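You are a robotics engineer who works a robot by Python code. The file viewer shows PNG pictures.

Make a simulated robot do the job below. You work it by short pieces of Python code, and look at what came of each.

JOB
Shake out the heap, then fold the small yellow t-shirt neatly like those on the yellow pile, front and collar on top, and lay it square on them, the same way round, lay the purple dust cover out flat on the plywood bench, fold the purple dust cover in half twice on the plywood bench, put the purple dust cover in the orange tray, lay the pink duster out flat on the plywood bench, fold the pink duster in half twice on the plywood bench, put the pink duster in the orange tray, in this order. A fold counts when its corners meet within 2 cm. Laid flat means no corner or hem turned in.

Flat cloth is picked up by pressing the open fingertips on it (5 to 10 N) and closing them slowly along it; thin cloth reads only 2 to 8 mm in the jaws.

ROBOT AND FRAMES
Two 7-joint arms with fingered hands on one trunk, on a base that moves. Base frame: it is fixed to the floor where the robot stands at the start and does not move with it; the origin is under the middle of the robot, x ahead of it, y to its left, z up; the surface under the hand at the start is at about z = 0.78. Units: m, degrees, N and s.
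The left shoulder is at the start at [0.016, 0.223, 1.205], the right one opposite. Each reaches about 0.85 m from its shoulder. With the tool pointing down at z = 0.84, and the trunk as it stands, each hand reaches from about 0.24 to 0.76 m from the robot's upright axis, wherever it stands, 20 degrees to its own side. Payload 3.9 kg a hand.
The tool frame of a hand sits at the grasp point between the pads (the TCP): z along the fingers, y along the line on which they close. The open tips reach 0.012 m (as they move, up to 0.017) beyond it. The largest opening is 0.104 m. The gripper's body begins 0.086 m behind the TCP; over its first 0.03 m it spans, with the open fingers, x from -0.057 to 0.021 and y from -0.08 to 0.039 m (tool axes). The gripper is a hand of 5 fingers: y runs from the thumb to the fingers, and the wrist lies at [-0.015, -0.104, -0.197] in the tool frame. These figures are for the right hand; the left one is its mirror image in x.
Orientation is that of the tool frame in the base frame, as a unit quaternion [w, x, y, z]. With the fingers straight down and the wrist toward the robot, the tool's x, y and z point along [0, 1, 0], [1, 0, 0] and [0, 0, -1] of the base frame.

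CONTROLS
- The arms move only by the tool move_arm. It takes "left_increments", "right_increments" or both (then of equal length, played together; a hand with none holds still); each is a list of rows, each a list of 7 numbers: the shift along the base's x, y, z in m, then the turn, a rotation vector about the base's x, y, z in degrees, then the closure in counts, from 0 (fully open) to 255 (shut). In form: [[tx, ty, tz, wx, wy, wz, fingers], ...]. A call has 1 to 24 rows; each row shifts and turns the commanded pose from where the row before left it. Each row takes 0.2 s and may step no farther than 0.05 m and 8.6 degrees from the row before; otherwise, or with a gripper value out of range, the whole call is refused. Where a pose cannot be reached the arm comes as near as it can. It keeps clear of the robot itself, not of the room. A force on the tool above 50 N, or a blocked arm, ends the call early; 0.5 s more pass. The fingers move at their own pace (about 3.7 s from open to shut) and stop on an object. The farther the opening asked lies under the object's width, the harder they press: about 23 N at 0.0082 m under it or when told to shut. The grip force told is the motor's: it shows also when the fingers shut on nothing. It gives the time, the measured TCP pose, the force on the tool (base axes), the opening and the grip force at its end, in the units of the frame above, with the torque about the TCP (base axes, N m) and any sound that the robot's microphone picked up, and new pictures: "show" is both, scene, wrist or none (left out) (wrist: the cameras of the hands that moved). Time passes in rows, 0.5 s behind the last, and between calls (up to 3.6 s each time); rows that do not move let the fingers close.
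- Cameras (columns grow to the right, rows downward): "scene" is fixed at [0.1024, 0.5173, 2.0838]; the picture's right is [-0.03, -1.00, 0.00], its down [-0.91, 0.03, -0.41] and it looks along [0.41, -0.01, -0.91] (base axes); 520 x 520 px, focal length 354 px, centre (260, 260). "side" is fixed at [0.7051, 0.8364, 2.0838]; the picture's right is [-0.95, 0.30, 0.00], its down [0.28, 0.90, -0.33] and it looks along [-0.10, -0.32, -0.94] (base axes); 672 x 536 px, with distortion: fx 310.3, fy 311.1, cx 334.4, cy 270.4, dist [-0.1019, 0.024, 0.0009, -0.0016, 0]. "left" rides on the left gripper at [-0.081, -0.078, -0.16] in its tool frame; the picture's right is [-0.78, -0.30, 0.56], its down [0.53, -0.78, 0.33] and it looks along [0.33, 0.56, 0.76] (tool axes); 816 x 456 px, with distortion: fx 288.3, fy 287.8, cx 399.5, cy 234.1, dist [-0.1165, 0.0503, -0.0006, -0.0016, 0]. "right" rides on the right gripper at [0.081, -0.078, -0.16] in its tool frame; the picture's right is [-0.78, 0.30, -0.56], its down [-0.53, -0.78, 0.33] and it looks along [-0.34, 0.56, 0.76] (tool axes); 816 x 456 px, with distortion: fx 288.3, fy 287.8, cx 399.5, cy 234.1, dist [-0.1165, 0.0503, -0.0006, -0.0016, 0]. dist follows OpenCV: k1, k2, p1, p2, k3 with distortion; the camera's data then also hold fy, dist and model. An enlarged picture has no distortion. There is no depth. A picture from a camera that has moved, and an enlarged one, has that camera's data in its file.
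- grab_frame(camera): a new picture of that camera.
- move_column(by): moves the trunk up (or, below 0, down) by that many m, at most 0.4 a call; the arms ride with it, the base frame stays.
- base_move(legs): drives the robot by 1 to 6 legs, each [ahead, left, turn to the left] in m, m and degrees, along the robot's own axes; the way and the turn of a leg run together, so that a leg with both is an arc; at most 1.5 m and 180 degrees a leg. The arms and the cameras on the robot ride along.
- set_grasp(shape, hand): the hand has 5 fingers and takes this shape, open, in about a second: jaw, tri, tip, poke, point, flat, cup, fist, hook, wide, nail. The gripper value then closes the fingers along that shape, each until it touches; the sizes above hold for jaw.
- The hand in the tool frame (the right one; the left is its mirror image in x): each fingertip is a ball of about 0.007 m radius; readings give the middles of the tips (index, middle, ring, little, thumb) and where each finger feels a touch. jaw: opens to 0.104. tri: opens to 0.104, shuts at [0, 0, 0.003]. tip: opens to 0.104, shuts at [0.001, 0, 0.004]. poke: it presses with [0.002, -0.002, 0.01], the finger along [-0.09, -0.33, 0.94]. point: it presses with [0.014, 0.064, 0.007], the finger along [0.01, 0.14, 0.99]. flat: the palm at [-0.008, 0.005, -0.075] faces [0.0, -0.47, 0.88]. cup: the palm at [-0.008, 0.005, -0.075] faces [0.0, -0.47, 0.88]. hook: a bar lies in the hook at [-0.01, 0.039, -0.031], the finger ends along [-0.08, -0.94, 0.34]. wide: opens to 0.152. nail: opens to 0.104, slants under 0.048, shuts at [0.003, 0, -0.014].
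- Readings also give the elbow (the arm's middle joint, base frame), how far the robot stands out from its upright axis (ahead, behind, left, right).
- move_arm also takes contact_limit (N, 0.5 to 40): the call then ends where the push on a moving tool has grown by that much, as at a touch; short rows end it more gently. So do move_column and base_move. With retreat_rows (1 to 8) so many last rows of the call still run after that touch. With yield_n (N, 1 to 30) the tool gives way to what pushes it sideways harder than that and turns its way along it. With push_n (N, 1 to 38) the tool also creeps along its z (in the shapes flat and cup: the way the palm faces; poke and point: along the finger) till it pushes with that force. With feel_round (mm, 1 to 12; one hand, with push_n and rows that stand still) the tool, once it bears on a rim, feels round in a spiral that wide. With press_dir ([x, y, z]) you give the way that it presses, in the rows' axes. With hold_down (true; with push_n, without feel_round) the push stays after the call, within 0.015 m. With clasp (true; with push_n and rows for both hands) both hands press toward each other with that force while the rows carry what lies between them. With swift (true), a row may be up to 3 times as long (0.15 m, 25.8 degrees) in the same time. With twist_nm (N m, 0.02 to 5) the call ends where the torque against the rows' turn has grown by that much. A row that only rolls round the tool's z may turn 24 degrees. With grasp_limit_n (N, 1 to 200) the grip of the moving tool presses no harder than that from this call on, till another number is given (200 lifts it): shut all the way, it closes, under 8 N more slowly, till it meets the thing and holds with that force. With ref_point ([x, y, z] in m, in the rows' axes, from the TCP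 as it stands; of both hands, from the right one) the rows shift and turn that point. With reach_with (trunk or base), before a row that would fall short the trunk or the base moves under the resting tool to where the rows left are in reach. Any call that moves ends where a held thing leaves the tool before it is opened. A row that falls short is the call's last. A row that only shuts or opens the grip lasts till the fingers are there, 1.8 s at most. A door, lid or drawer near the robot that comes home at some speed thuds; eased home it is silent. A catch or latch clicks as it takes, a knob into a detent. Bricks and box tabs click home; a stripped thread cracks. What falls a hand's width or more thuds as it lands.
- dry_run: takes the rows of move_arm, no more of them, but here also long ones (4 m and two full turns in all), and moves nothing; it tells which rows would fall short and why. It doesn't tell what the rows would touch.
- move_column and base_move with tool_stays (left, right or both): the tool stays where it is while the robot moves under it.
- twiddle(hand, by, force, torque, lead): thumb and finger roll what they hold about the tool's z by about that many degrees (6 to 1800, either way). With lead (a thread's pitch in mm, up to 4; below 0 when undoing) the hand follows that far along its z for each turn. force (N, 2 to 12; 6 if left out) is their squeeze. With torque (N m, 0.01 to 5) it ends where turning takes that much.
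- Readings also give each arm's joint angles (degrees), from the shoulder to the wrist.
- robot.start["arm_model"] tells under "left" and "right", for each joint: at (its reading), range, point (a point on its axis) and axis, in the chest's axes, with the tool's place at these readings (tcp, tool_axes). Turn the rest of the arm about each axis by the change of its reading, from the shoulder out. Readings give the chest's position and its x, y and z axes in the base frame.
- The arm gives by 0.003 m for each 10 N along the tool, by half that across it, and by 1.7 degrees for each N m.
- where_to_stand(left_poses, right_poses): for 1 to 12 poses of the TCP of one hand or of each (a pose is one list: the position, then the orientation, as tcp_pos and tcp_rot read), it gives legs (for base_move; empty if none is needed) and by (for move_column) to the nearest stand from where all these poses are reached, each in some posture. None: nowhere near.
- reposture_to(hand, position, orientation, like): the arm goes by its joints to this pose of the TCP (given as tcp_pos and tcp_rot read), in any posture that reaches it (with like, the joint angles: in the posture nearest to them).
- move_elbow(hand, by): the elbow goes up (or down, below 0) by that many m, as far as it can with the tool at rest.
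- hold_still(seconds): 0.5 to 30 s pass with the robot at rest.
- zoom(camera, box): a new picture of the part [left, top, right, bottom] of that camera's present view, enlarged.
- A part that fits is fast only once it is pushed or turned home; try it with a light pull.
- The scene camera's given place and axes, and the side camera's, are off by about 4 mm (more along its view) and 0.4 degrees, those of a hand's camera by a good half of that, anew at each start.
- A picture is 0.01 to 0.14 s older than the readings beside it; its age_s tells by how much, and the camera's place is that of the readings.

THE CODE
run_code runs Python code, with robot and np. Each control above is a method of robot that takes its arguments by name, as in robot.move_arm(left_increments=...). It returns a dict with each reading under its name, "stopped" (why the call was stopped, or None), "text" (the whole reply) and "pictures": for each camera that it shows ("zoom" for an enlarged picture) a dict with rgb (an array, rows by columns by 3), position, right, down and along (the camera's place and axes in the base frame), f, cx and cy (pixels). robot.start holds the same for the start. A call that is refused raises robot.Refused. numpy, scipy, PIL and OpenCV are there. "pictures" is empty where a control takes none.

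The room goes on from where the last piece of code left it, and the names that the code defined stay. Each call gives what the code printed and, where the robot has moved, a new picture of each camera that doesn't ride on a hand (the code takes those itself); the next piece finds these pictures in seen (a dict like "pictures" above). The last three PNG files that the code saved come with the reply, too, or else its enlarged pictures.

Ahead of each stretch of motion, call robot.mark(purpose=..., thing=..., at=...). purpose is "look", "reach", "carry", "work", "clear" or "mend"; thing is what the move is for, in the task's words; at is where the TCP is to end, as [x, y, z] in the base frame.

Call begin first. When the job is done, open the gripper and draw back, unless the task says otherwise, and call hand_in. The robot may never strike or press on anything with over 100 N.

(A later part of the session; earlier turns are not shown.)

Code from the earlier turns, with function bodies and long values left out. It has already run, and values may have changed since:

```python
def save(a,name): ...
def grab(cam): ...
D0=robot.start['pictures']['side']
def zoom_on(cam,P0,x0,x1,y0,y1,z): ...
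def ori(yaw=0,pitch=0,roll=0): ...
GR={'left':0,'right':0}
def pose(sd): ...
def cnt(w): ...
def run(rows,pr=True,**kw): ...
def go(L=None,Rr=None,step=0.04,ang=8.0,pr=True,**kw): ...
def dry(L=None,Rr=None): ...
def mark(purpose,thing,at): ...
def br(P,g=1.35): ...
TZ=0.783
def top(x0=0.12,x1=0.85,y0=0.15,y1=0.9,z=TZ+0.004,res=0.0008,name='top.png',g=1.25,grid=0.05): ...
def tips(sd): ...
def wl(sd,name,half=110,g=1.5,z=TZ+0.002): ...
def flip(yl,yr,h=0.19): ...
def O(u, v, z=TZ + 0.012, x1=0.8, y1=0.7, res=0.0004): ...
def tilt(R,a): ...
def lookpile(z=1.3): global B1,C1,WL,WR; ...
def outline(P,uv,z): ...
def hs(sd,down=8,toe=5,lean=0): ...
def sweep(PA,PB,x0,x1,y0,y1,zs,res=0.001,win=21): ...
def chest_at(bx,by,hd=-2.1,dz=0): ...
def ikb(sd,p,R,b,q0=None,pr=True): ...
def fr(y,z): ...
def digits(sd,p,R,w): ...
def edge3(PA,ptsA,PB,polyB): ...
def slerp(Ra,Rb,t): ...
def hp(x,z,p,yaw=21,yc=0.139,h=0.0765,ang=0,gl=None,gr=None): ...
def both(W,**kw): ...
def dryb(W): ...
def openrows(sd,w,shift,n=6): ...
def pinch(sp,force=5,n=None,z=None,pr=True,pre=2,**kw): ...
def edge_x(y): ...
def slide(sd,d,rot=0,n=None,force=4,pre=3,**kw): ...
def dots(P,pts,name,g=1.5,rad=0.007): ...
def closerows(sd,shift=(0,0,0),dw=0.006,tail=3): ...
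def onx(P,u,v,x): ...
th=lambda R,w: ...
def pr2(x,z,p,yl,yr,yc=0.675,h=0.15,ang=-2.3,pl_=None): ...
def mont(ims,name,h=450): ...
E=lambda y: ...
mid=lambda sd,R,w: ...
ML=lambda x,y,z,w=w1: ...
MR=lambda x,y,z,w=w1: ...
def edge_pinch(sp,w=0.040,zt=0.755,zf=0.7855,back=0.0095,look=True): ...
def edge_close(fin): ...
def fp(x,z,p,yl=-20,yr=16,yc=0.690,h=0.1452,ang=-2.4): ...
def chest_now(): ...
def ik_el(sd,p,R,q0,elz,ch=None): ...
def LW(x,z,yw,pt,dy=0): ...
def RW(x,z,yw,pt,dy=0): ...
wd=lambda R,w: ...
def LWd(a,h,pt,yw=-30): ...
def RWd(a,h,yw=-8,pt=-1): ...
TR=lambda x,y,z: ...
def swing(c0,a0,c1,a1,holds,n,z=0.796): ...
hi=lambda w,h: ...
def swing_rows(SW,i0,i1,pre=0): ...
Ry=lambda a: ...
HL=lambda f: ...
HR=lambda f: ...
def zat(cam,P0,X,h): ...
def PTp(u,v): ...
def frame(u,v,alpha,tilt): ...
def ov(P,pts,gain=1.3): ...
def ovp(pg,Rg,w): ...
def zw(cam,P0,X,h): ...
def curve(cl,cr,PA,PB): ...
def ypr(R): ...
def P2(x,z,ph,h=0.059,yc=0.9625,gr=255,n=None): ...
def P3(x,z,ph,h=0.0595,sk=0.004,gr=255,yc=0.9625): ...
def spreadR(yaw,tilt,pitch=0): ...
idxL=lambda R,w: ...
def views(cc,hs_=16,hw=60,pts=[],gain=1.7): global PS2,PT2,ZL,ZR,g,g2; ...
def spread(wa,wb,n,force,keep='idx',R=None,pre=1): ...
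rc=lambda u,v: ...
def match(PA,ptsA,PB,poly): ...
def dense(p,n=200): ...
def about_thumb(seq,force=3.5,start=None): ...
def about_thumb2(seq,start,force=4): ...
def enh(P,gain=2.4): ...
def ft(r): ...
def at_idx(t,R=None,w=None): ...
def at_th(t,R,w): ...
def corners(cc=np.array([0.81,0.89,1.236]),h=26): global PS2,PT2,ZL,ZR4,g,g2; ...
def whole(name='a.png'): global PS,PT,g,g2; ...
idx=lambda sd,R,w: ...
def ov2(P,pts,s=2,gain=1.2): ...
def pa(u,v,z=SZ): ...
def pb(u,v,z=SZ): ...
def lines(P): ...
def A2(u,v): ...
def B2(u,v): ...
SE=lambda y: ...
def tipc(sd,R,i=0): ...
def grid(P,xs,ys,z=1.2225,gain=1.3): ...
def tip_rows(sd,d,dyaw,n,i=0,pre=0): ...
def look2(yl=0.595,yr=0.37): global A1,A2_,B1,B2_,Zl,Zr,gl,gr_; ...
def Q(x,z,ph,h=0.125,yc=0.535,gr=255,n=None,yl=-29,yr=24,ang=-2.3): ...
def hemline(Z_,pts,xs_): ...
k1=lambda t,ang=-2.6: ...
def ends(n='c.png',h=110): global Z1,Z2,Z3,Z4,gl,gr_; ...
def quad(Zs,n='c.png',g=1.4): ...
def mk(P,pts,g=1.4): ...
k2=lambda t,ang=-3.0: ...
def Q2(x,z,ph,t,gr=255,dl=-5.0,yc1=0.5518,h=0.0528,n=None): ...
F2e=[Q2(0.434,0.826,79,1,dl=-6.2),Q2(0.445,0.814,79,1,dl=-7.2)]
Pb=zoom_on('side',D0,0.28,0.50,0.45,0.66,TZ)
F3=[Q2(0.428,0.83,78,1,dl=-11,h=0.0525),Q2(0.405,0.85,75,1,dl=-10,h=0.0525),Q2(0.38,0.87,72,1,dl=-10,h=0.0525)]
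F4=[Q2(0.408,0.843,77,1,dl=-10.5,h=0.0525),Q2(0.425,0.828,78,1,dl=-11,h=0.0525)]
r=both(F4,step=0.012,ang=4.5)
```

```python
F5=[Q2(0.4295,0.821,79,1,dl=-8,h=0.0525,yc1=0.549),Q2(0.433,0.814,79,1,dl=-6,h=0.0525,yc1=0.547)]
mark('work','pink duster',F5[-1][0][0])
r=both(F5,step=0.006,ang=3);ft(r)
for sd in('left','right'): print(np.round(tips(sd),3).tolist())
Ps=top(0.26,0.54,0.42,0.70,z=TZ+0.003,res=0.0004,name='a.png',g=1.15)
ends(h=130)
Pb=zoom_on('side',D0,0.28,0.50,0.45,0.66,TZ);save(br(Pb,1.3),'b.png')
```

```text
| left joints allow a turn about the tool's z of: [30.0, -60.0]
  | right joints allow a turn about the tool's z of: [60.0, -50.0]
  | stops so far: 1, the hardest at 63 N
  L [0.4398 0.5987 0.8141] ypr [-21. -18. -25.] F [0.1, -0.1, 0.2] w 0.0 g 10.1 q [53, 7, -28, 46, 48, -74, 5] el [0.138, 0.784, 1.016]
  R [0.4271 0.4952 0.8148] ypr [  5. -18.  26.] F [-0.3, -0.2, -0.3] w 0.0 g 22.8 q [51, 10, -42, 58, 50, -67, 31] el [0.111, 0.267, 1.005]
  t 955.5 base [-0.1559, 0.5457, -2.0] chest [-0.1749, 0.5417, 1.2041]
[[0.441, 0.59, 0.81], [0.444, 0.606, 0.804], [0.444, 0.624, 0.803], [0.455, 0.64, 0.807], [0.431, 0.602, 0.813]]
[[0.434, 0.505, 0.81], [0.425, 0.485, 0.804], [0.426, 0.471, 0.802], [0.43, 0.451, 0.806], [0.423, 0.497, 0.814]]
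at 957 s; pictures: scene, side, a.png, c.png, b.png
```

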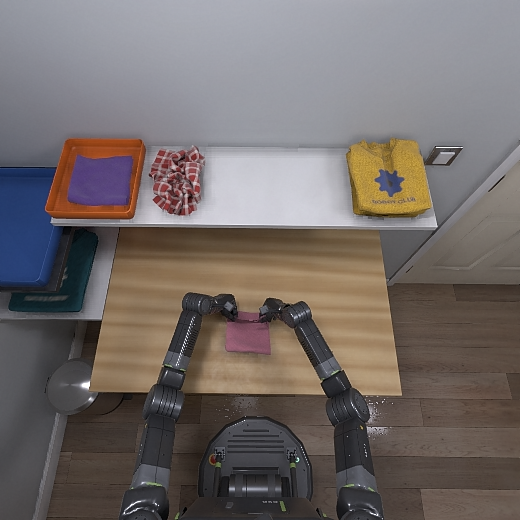

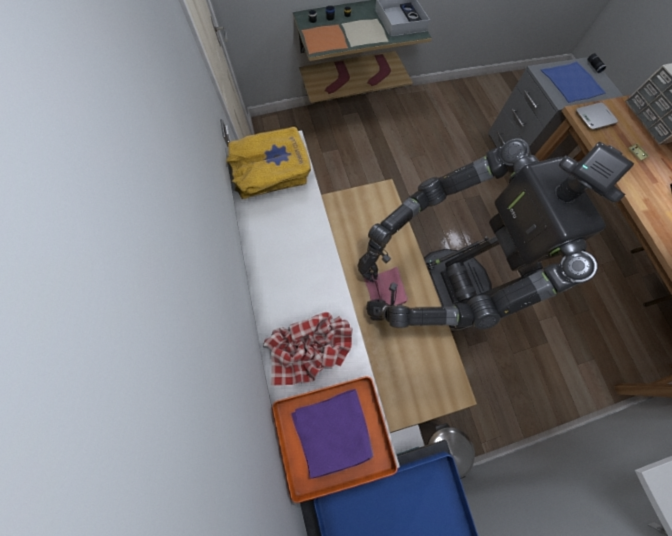

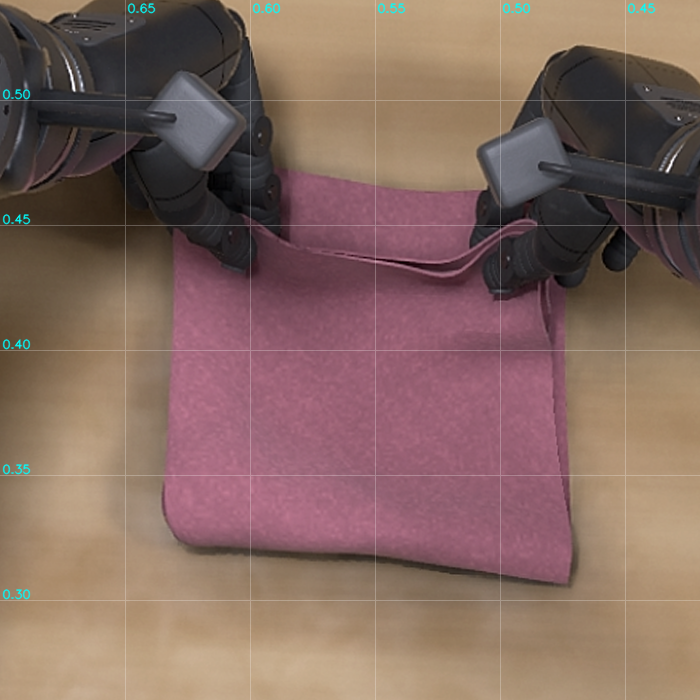

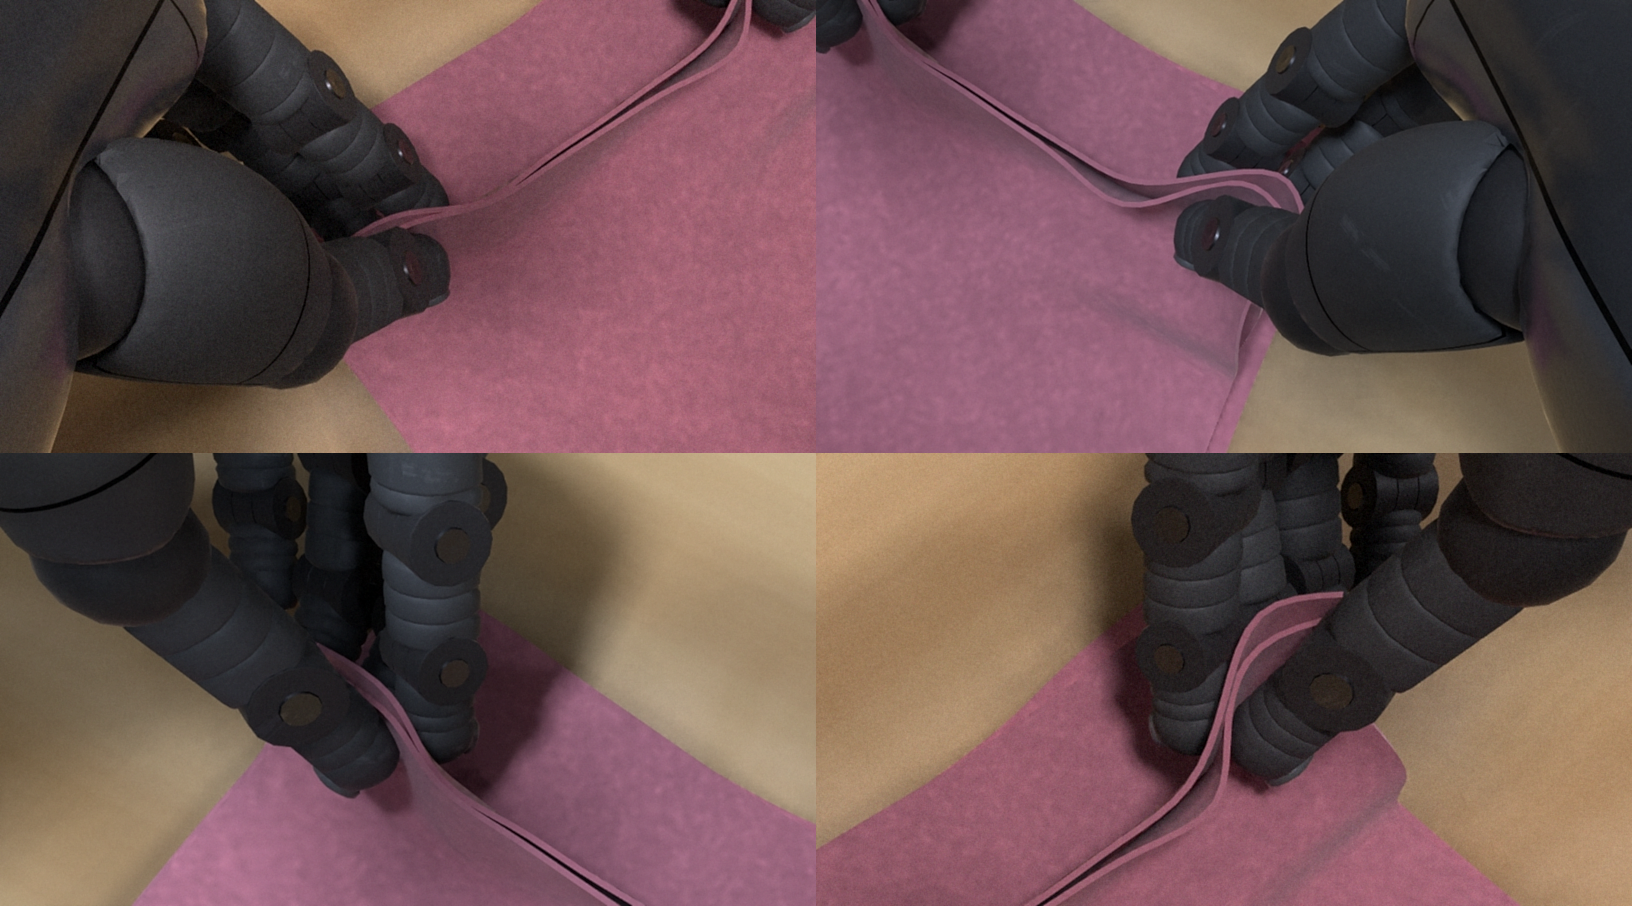

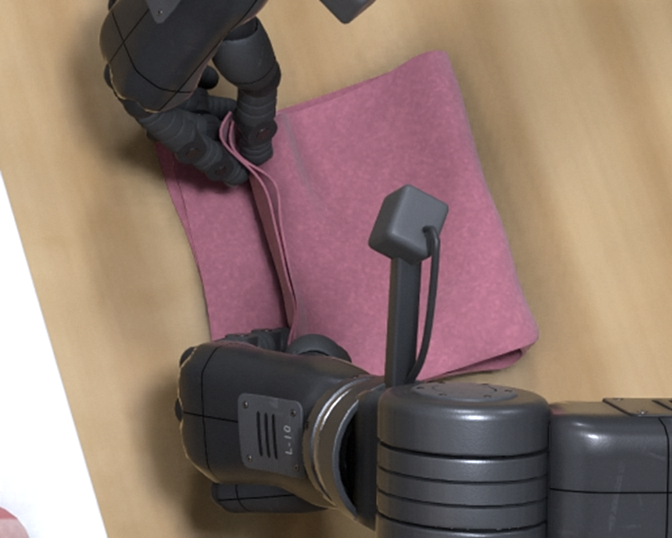

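```python
rows={}
for sd,s in(('left',-1),('right',1)):
    p,R=pose(sd);sh=th(R,0.0)-th(R,0.032)+[0.001,0.0,0.009];sh[1]=0
    rows[sd+'_increments']=openrows(sd,0.032,[float(x) for x in sh])
mark('clear','pink duster',pose('left')[0]+[0.015,0,0.003])
r=run(rows);ft(r)
for sd in('left','right'): print(np.round(tips(sd),3).tolist())
Ps=top(0.26,0.54,0.42,0.70,z=TZ+0.003,res=0.0004,name='a.png',g=1.15)
ends(h=130)
Pb=zoom_on('side',D0,0.28,0.50,0.45,0.66,TZ);save(br(Pb,1.3),'b.png')
```

```text
| left joints allow a turn about the tool's z of: [20.0, -50.0]
  | right joints allow a turn about the tool's z of: [50.0, -40.0]
  | stops so far: 1, the hardest at 63 N
  L [0.4542 0.5991 0.819 ] ypr [-21. -18. -25.] F [0.1, -0.1, 0.1] w 0.0317 g 0.1 q [57, 5, -28, 39, 49, -73, 2] el [0.15, 0.774, 1.034]
  R [0.4431 0.4948 0.8182] ypr [  5. -18.  26.] F [-0.2, 0.0, -0.4] w 0.0336 g 0.1 q [54, 8, -42, 51, 50, -66, 28] el [0.122, 0.278, 1.017]
  t 959.4 base [-0.1559, 0.5457, -2.0] chest [-0.1748, 0.5416, 1.2041]
[[0.472, 0.584, 0.811], [0.475, 0.601, 0.803], [0.48, 0.616, 0.801], [0.49, 0.633, 0.804], [0.432, 0.606, 0.824]]
[[0.464, 0.504, 0.811], [0.463, 0.489, 0.803], [0.464, 0.472, 0.797], [0.469, 0.453, 0.803], [0.42, 0.494, 0.823]]
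at 959 s; pictures: scene, side, a.png, c.png, b.png
```

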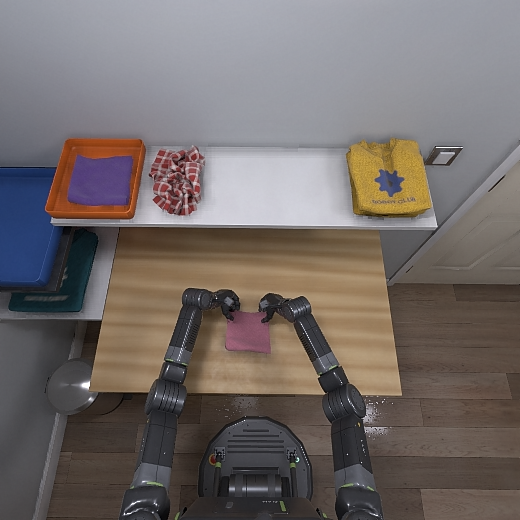

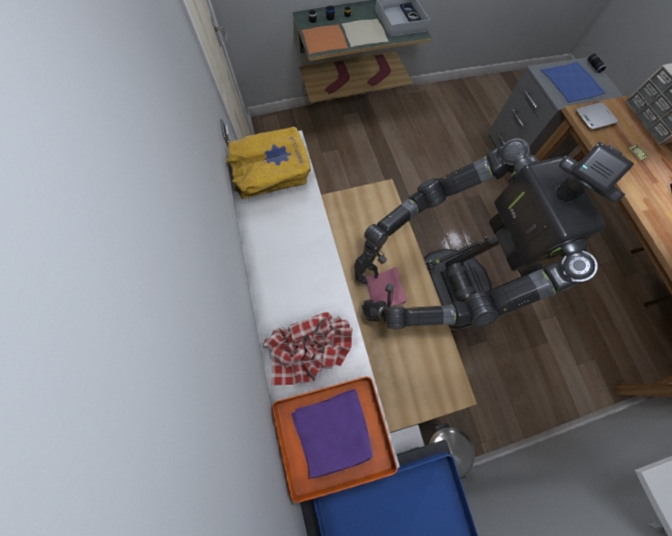

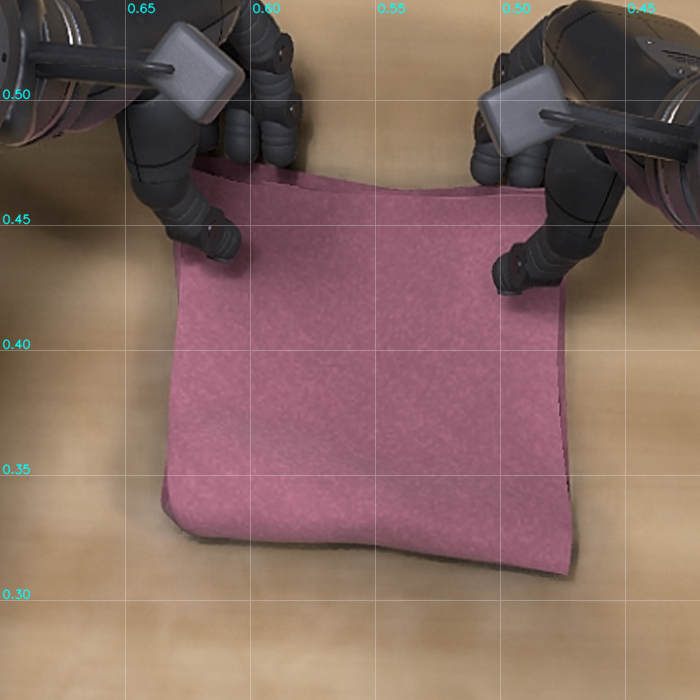

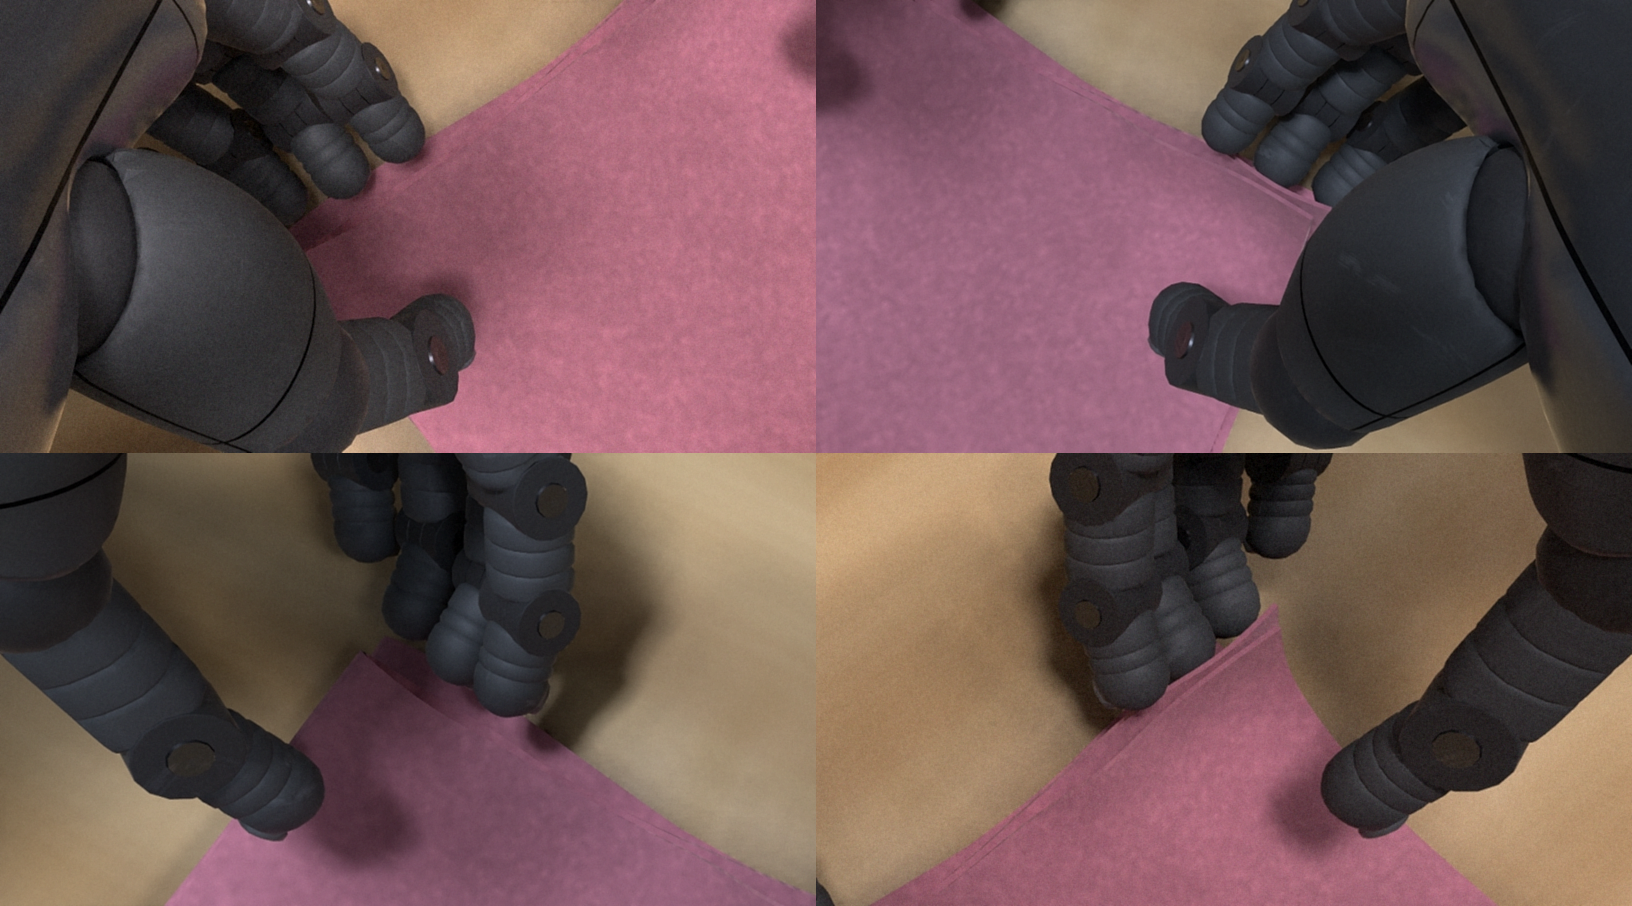

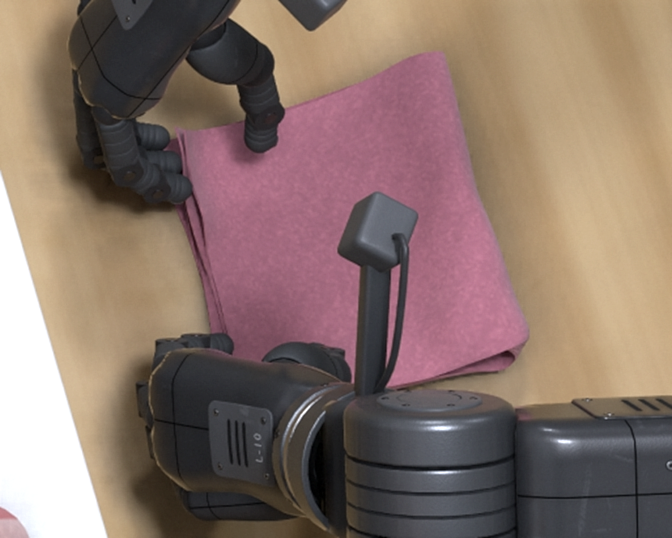

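```python
gL,gR=GR['left'],GR['right']
mark('clear','pink duster',pose('left')[0]+[0.0,0.04,0.07])
stL=[[0.004,0,0.004],[0.003,0.002,0.012],[0.0,0.012,0.022],[-0.01,0.025,0.02]];stR=[[0.005,0,0.004],[0.004,-0.002,0.012],[0.0,-0.012,0.022],[-0.01,-0.02,0.02]]
r=run({'left_increments':[s+[0,0,0,gL] for s in stL],'right_increments':[s+[0,0,0,gR] for s in stR]})
Ps=top(0.26,0.54,0.42,0.70,z=TZ+0.003,res=0.0004,name='a.png',g=1.15)
gl=grab('left');gr_=grab('right')
Z1=zw('left',gl,[0.465,0.625,0.788],60);Z2=zw('right',gr_,[0.455,0.475,0.788],60);Z3=zw('right',gr_,[0.465,0.625,0.788],50);Z4=zw('left',gl,[0.455,0.475,0.788],50)
quad([Z1,Z2,Z3,Z4])
Pb=zoom_on('side',D0,0.28,0.50,0.45,0.66,TZ);save(br(Pb,1.3),'b.png')
```

```text
| left joints allow a turn about the tool's z of: [30.0, -70.0]
  | right joints allow a turn about the tool's z of: [60.0, -50.0]
  | stops so far: 1, the hardest at 63 N
  L [0.4506 0.6388 0.8771] ypr [-21. -18. -25.] F [0.1, 0.0, -0.4] w 0.0317 g 0.1 q [57, 11, -26, 51, 50, -82, 6] el [0.147, 0.81, 1.036]
  R [0.4423 0.4604 0.8769] ypr [  5. -18.  26.] F [-0.2, -0.2, -0.3] w 0.0336 g 0.0 q [56, 14, -41, 60, 54, -74, 31] el [0.1249, 0.243, 1.033]
  t 960.7 base [-0.156, 0.5457, -2.0] chest [-0.1753, 0.5418, 1.2042]
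at 961 s; pictures: scene, side, a.png, c.png, b.png
```

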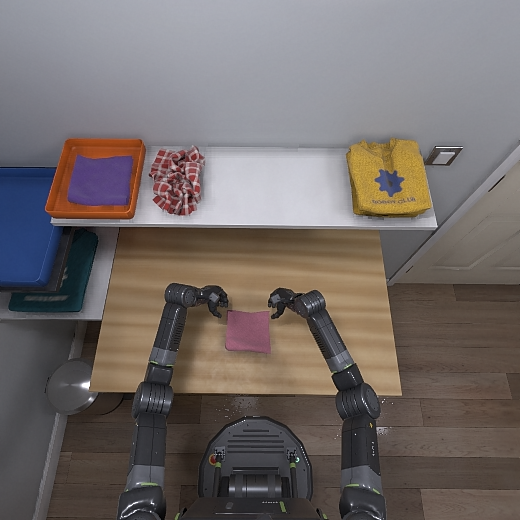

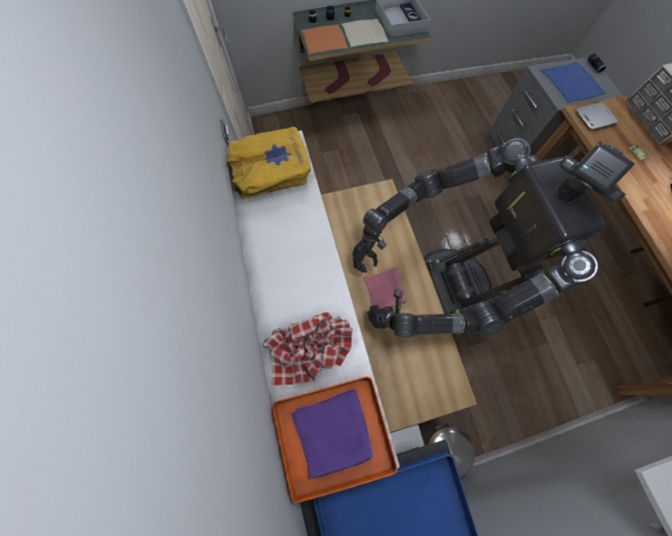

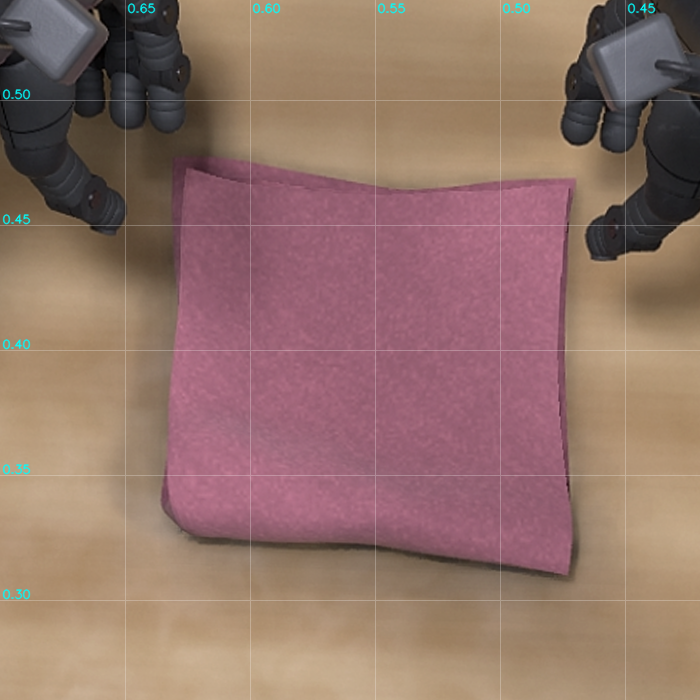

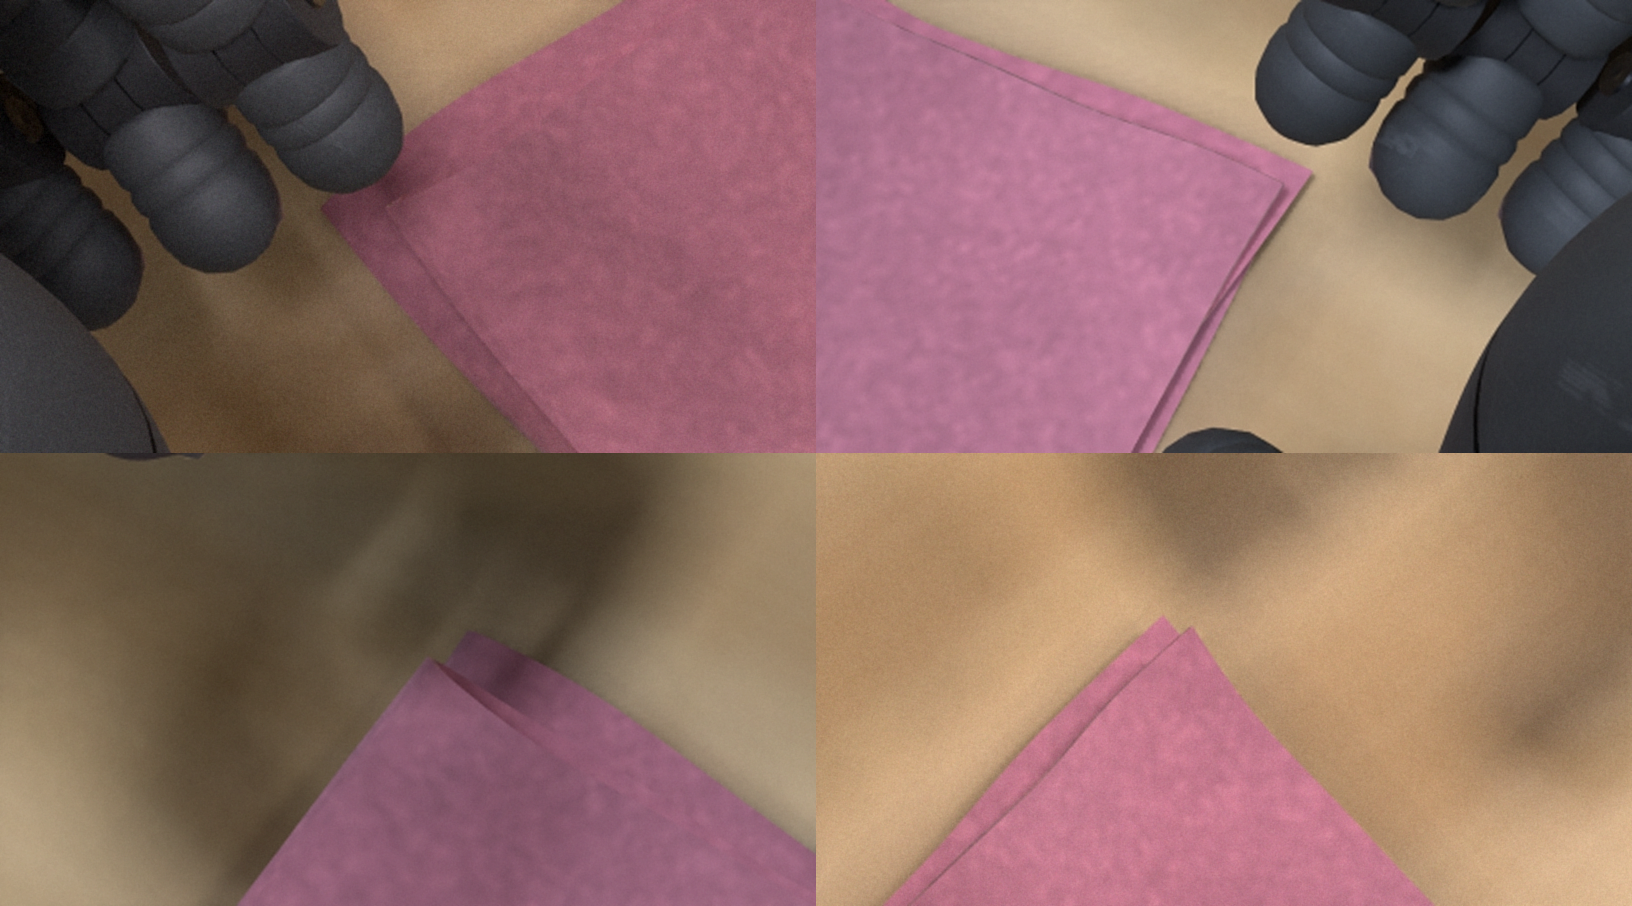

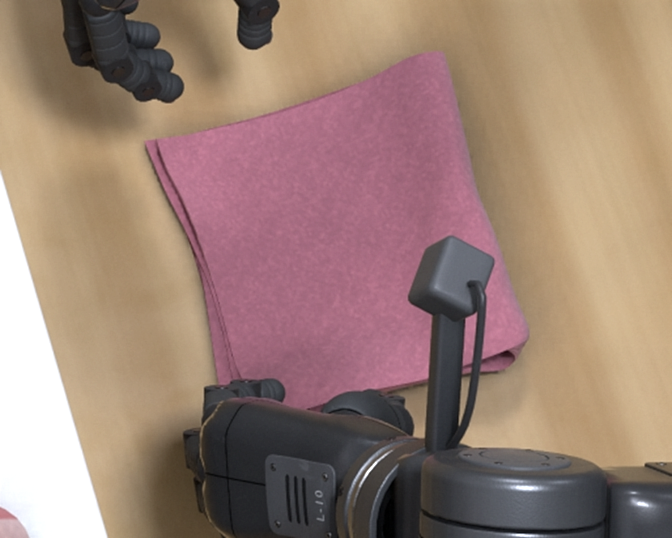

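```python
pR=np.array([0.394,0.554,0.8005]);Rr0=ori(2,1)
WR=[(pR+[0.0,-0.005,0.03],Rr0,cnt(0.058),8),(pR,Rr0,cnt(0.058),3)]
WL=[([0.34,0.71,0.88],ori(-28,8),cnt(0.058),8),([0.30,0.72,0.875],ori(-30,14),cnt(0.058),3)]
dry([w[:3] for w in WL],[w[:3] for w in WR])
mark('reach','pink duster',pR)
r=go(WL,WR);ft(r)
print(np.round(tips('right'),3).tolist())
gr_=grab('right');gl=grab('left');mont([br(gl,1.3),br(gr_,1.3)],'c.png',h=456)
```

```text
every row is in reach
  | left joints allow a turn about the tool's z of: [210.0, -110.0]
  | right joints allow a turn about the tool's z of: [60.0, -100.0]
  | stops so far: 1, the hardest at 63 N
  L [0.3002 0.7198 0.8741] ypr [-30.  14.  -0.] F [0.0, -0.1, 0.2] w 0.0566 g 0.0 q [11, 41, -20, 120, 37, -58, 9] el [-0.062, 0.97, 0.958]
  R [0.3937 0.5555 0.8004] ypr [ 2.  1. -0.] F [-0.1, -0.4, -0.3] w 0.0564 g 0.0 q [48, 5, -62, 75, 11, -72, 56] el [0.098, 0.298, 0.984]
  t 964.2 base [-0.1559, 0.5457, -2.0] chest [-0.1767, 0.5432, 1.2032]
[[0.429, 0.564, 0.799], [0.431, 0.546, 0.797], [0.431, 0.529, 0.8], [0.433, 0.514, 0.812], [0.357, 0.554, 0.797]]
at 964 s; pictures: scene, side, c.png
```

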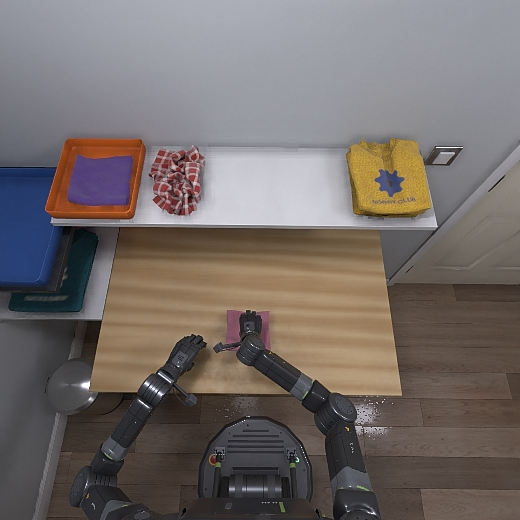

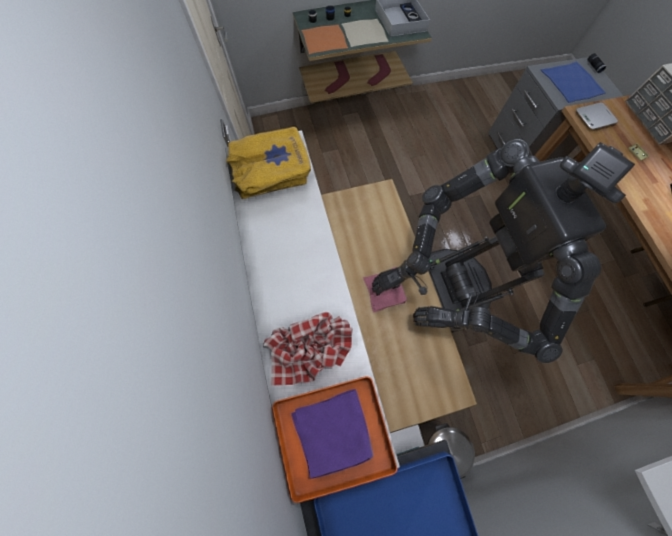

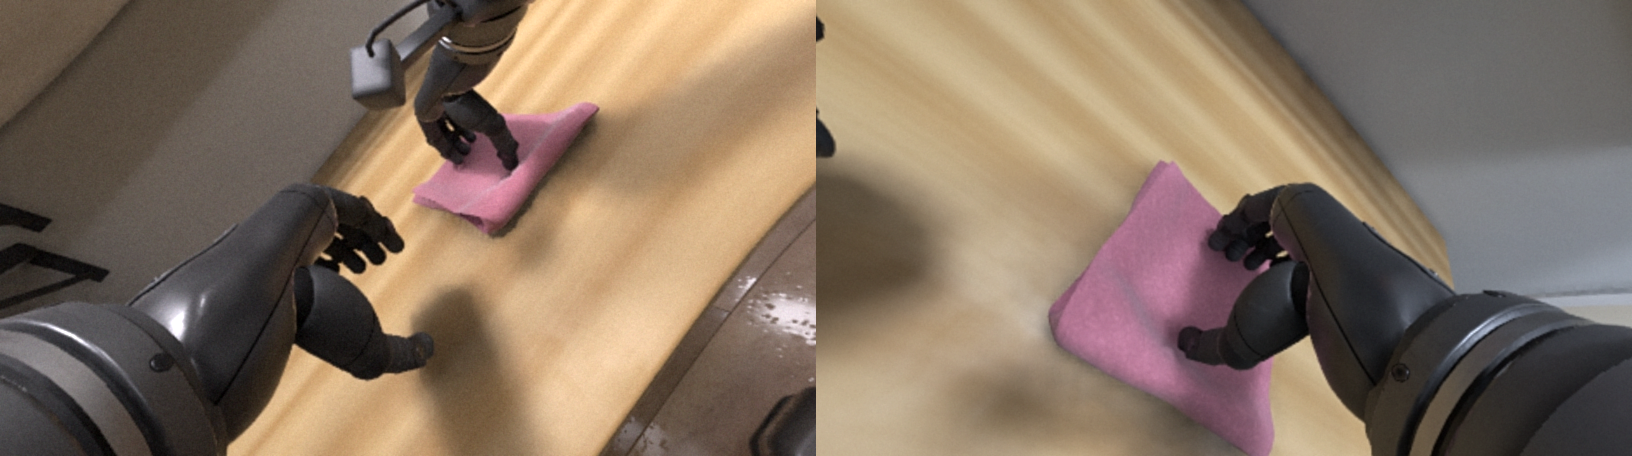

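```python
mark('carry','pink duster',pose('right')[0]+[-0.165,0.01,-0.004])
r=run({'right_increments':[[0,0,-0.004,0,0,0,GR['right']]]},pr=False)
r=slide('right',[-0.06,0.004],rot=1.5,n=4,force=3,pre=3);ft(r)
gr_=grab('right');gl=grab('left')
Z1=zw('left',gl,[0.34,0.57,0.79],130)
Pb=zoom_on('side',D0,0.22,0.44,0.45,0.66,TZ);save(br(Pb,1.3),'b.png')
mont([br(Z1,1.3),br(gr_,1.3)],'c.png',h=456)
Ps=top(0.20,0.48,0.42,0.70,z=TZ+0.003,res=0.0005,name='a.png',g=1.15)
```

```text
| right joints allow a turn about the tool's z of: [60.0, -130.0]
  | stops so far: 1, the hardest at 63 N
  L [0.3    0.7196 0.8742] ypr [-30.  14.  -0.] F [-0.1, -0.1, 0.5] w 0.0566 g 0.0 q [11, 41, -20, 120, 37, -58, 9] el [-0.062, 0.97, 0.958]
  R [0.3345 0.5597 0.7951] ypr [ 4.  1. -0.] F [1.4, 0.0, 3.5] w 0.0593 g 3.5 q [42, 9, -64, 88, 8, -78, 59] el [0.072, 0.278, 0.96]
  t 966.8 base [-0.1559, 0.5457, -2.0] chest [-0.1772, 0.5431, 1.2032]
at 967 s; pictures: scene, side, b.png, c.png, a.png
```

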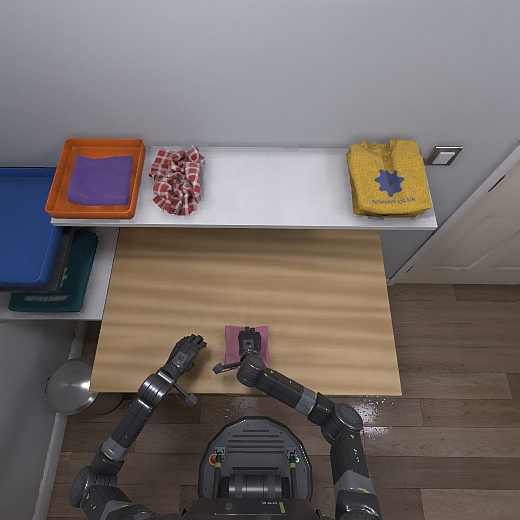

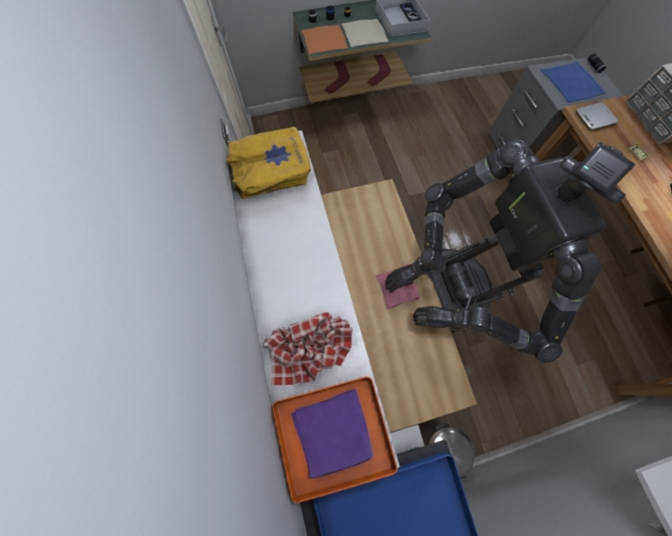

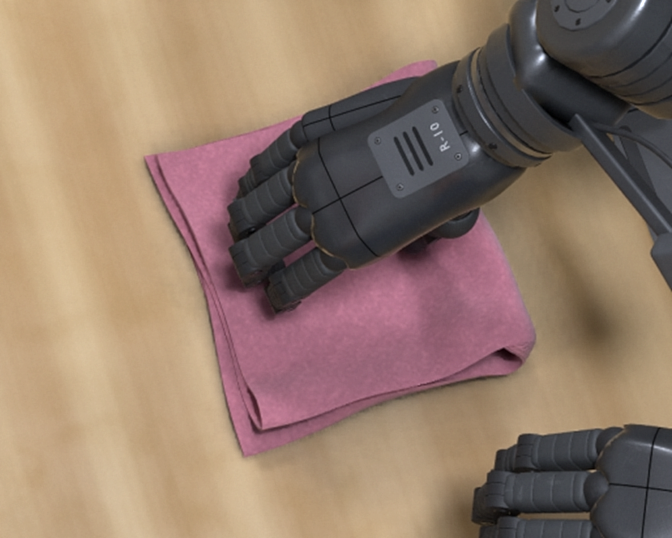

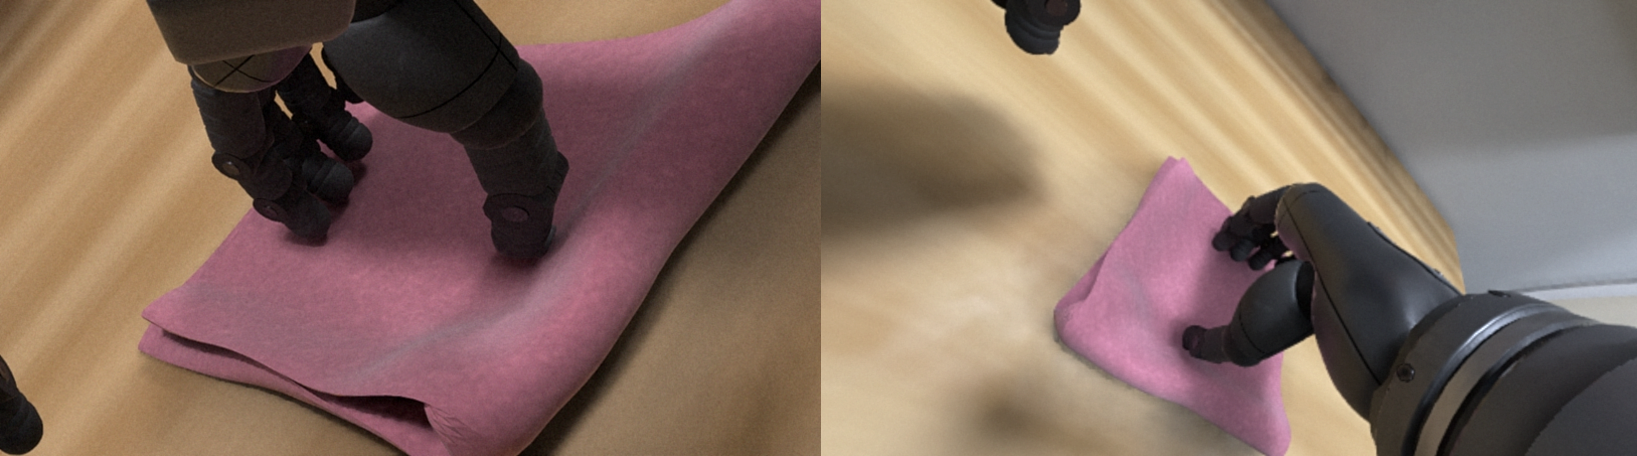

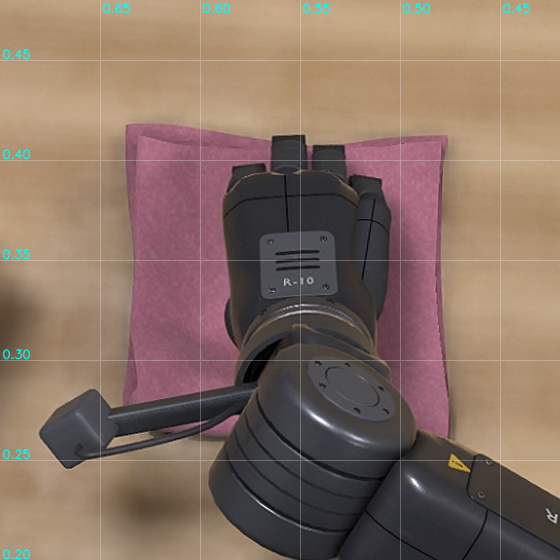

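```python
r=slide('right',[-0.104,0.005],rot=1.5,n=7,force=3,pre=1,pr=False);ft(r)
gR=GR['right']
mark('clear','pink duster',pose('right')[0]+[0,0,0.035])
r=run({'right_increments':[[0,0,0.003,0,0,0,gR],[0,0,0.012,0,0,0,gR],[0,0,0.018,0,0,0,gR]]},pr=False)
WL=[(at_th([0.20,0.675,0.83],ori(-28,32),0.058),ori(-28,32),None,7)];WR=[([0.18,0.47,0.855],ori(20,28),None,7)]
mark('reach','pink duster',WR[0][0])
r=go(WL,WR)
Ps=top(0.10,0.36,0.43,0.70,z=TZ+0.004,res=0.0004,name='a.png',g=1.15)
Pb=zoom_on('side',D0,0.12,0.34,0.46,0.67,TZ);save(br(Pb,1.3),'b.png')
gl=grab('left');gr_=grab('right')
mont([br(zw('left',gl,[0.2,0.58,0.79],170),1.3),br(zw('right',gr_,[0.19,0.53,0.79],170),1.3)],'c.png',h=456)
```

```text
| left joints allow a turn about the tool's z of: [290.0, -30.0]
  | right joints allow a turn about the tool's z of: [100.0, -100.0]
  | stops so far: 1, the hardest at 63 N
  L [0.2262 0.6611 0.8529] ypr [-28.  32.   0.] F [-0.5, -0.2, 0.2] w 0.0566 g 0.0 q [-16, 30, -17, 129, 12, -33, 10] el [-0.191, 0.924, 0.923]
  R [0.1804 0.4689 0.8542] ypr [20. 28. -0.] F [0.0, 0.0, -0.5] w 0.0576 g 0.0 q [21, 44, -74, 134, -28, -63, 70] el [-0.064, 0.099, 0.972]
  t 972.6 base [-0.156, 0.5457, -2.0] chest [-0.1788, 0.5417, 1.2028]
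at 973 s; pictures: scene, side, a.png, b.png, c.png
```

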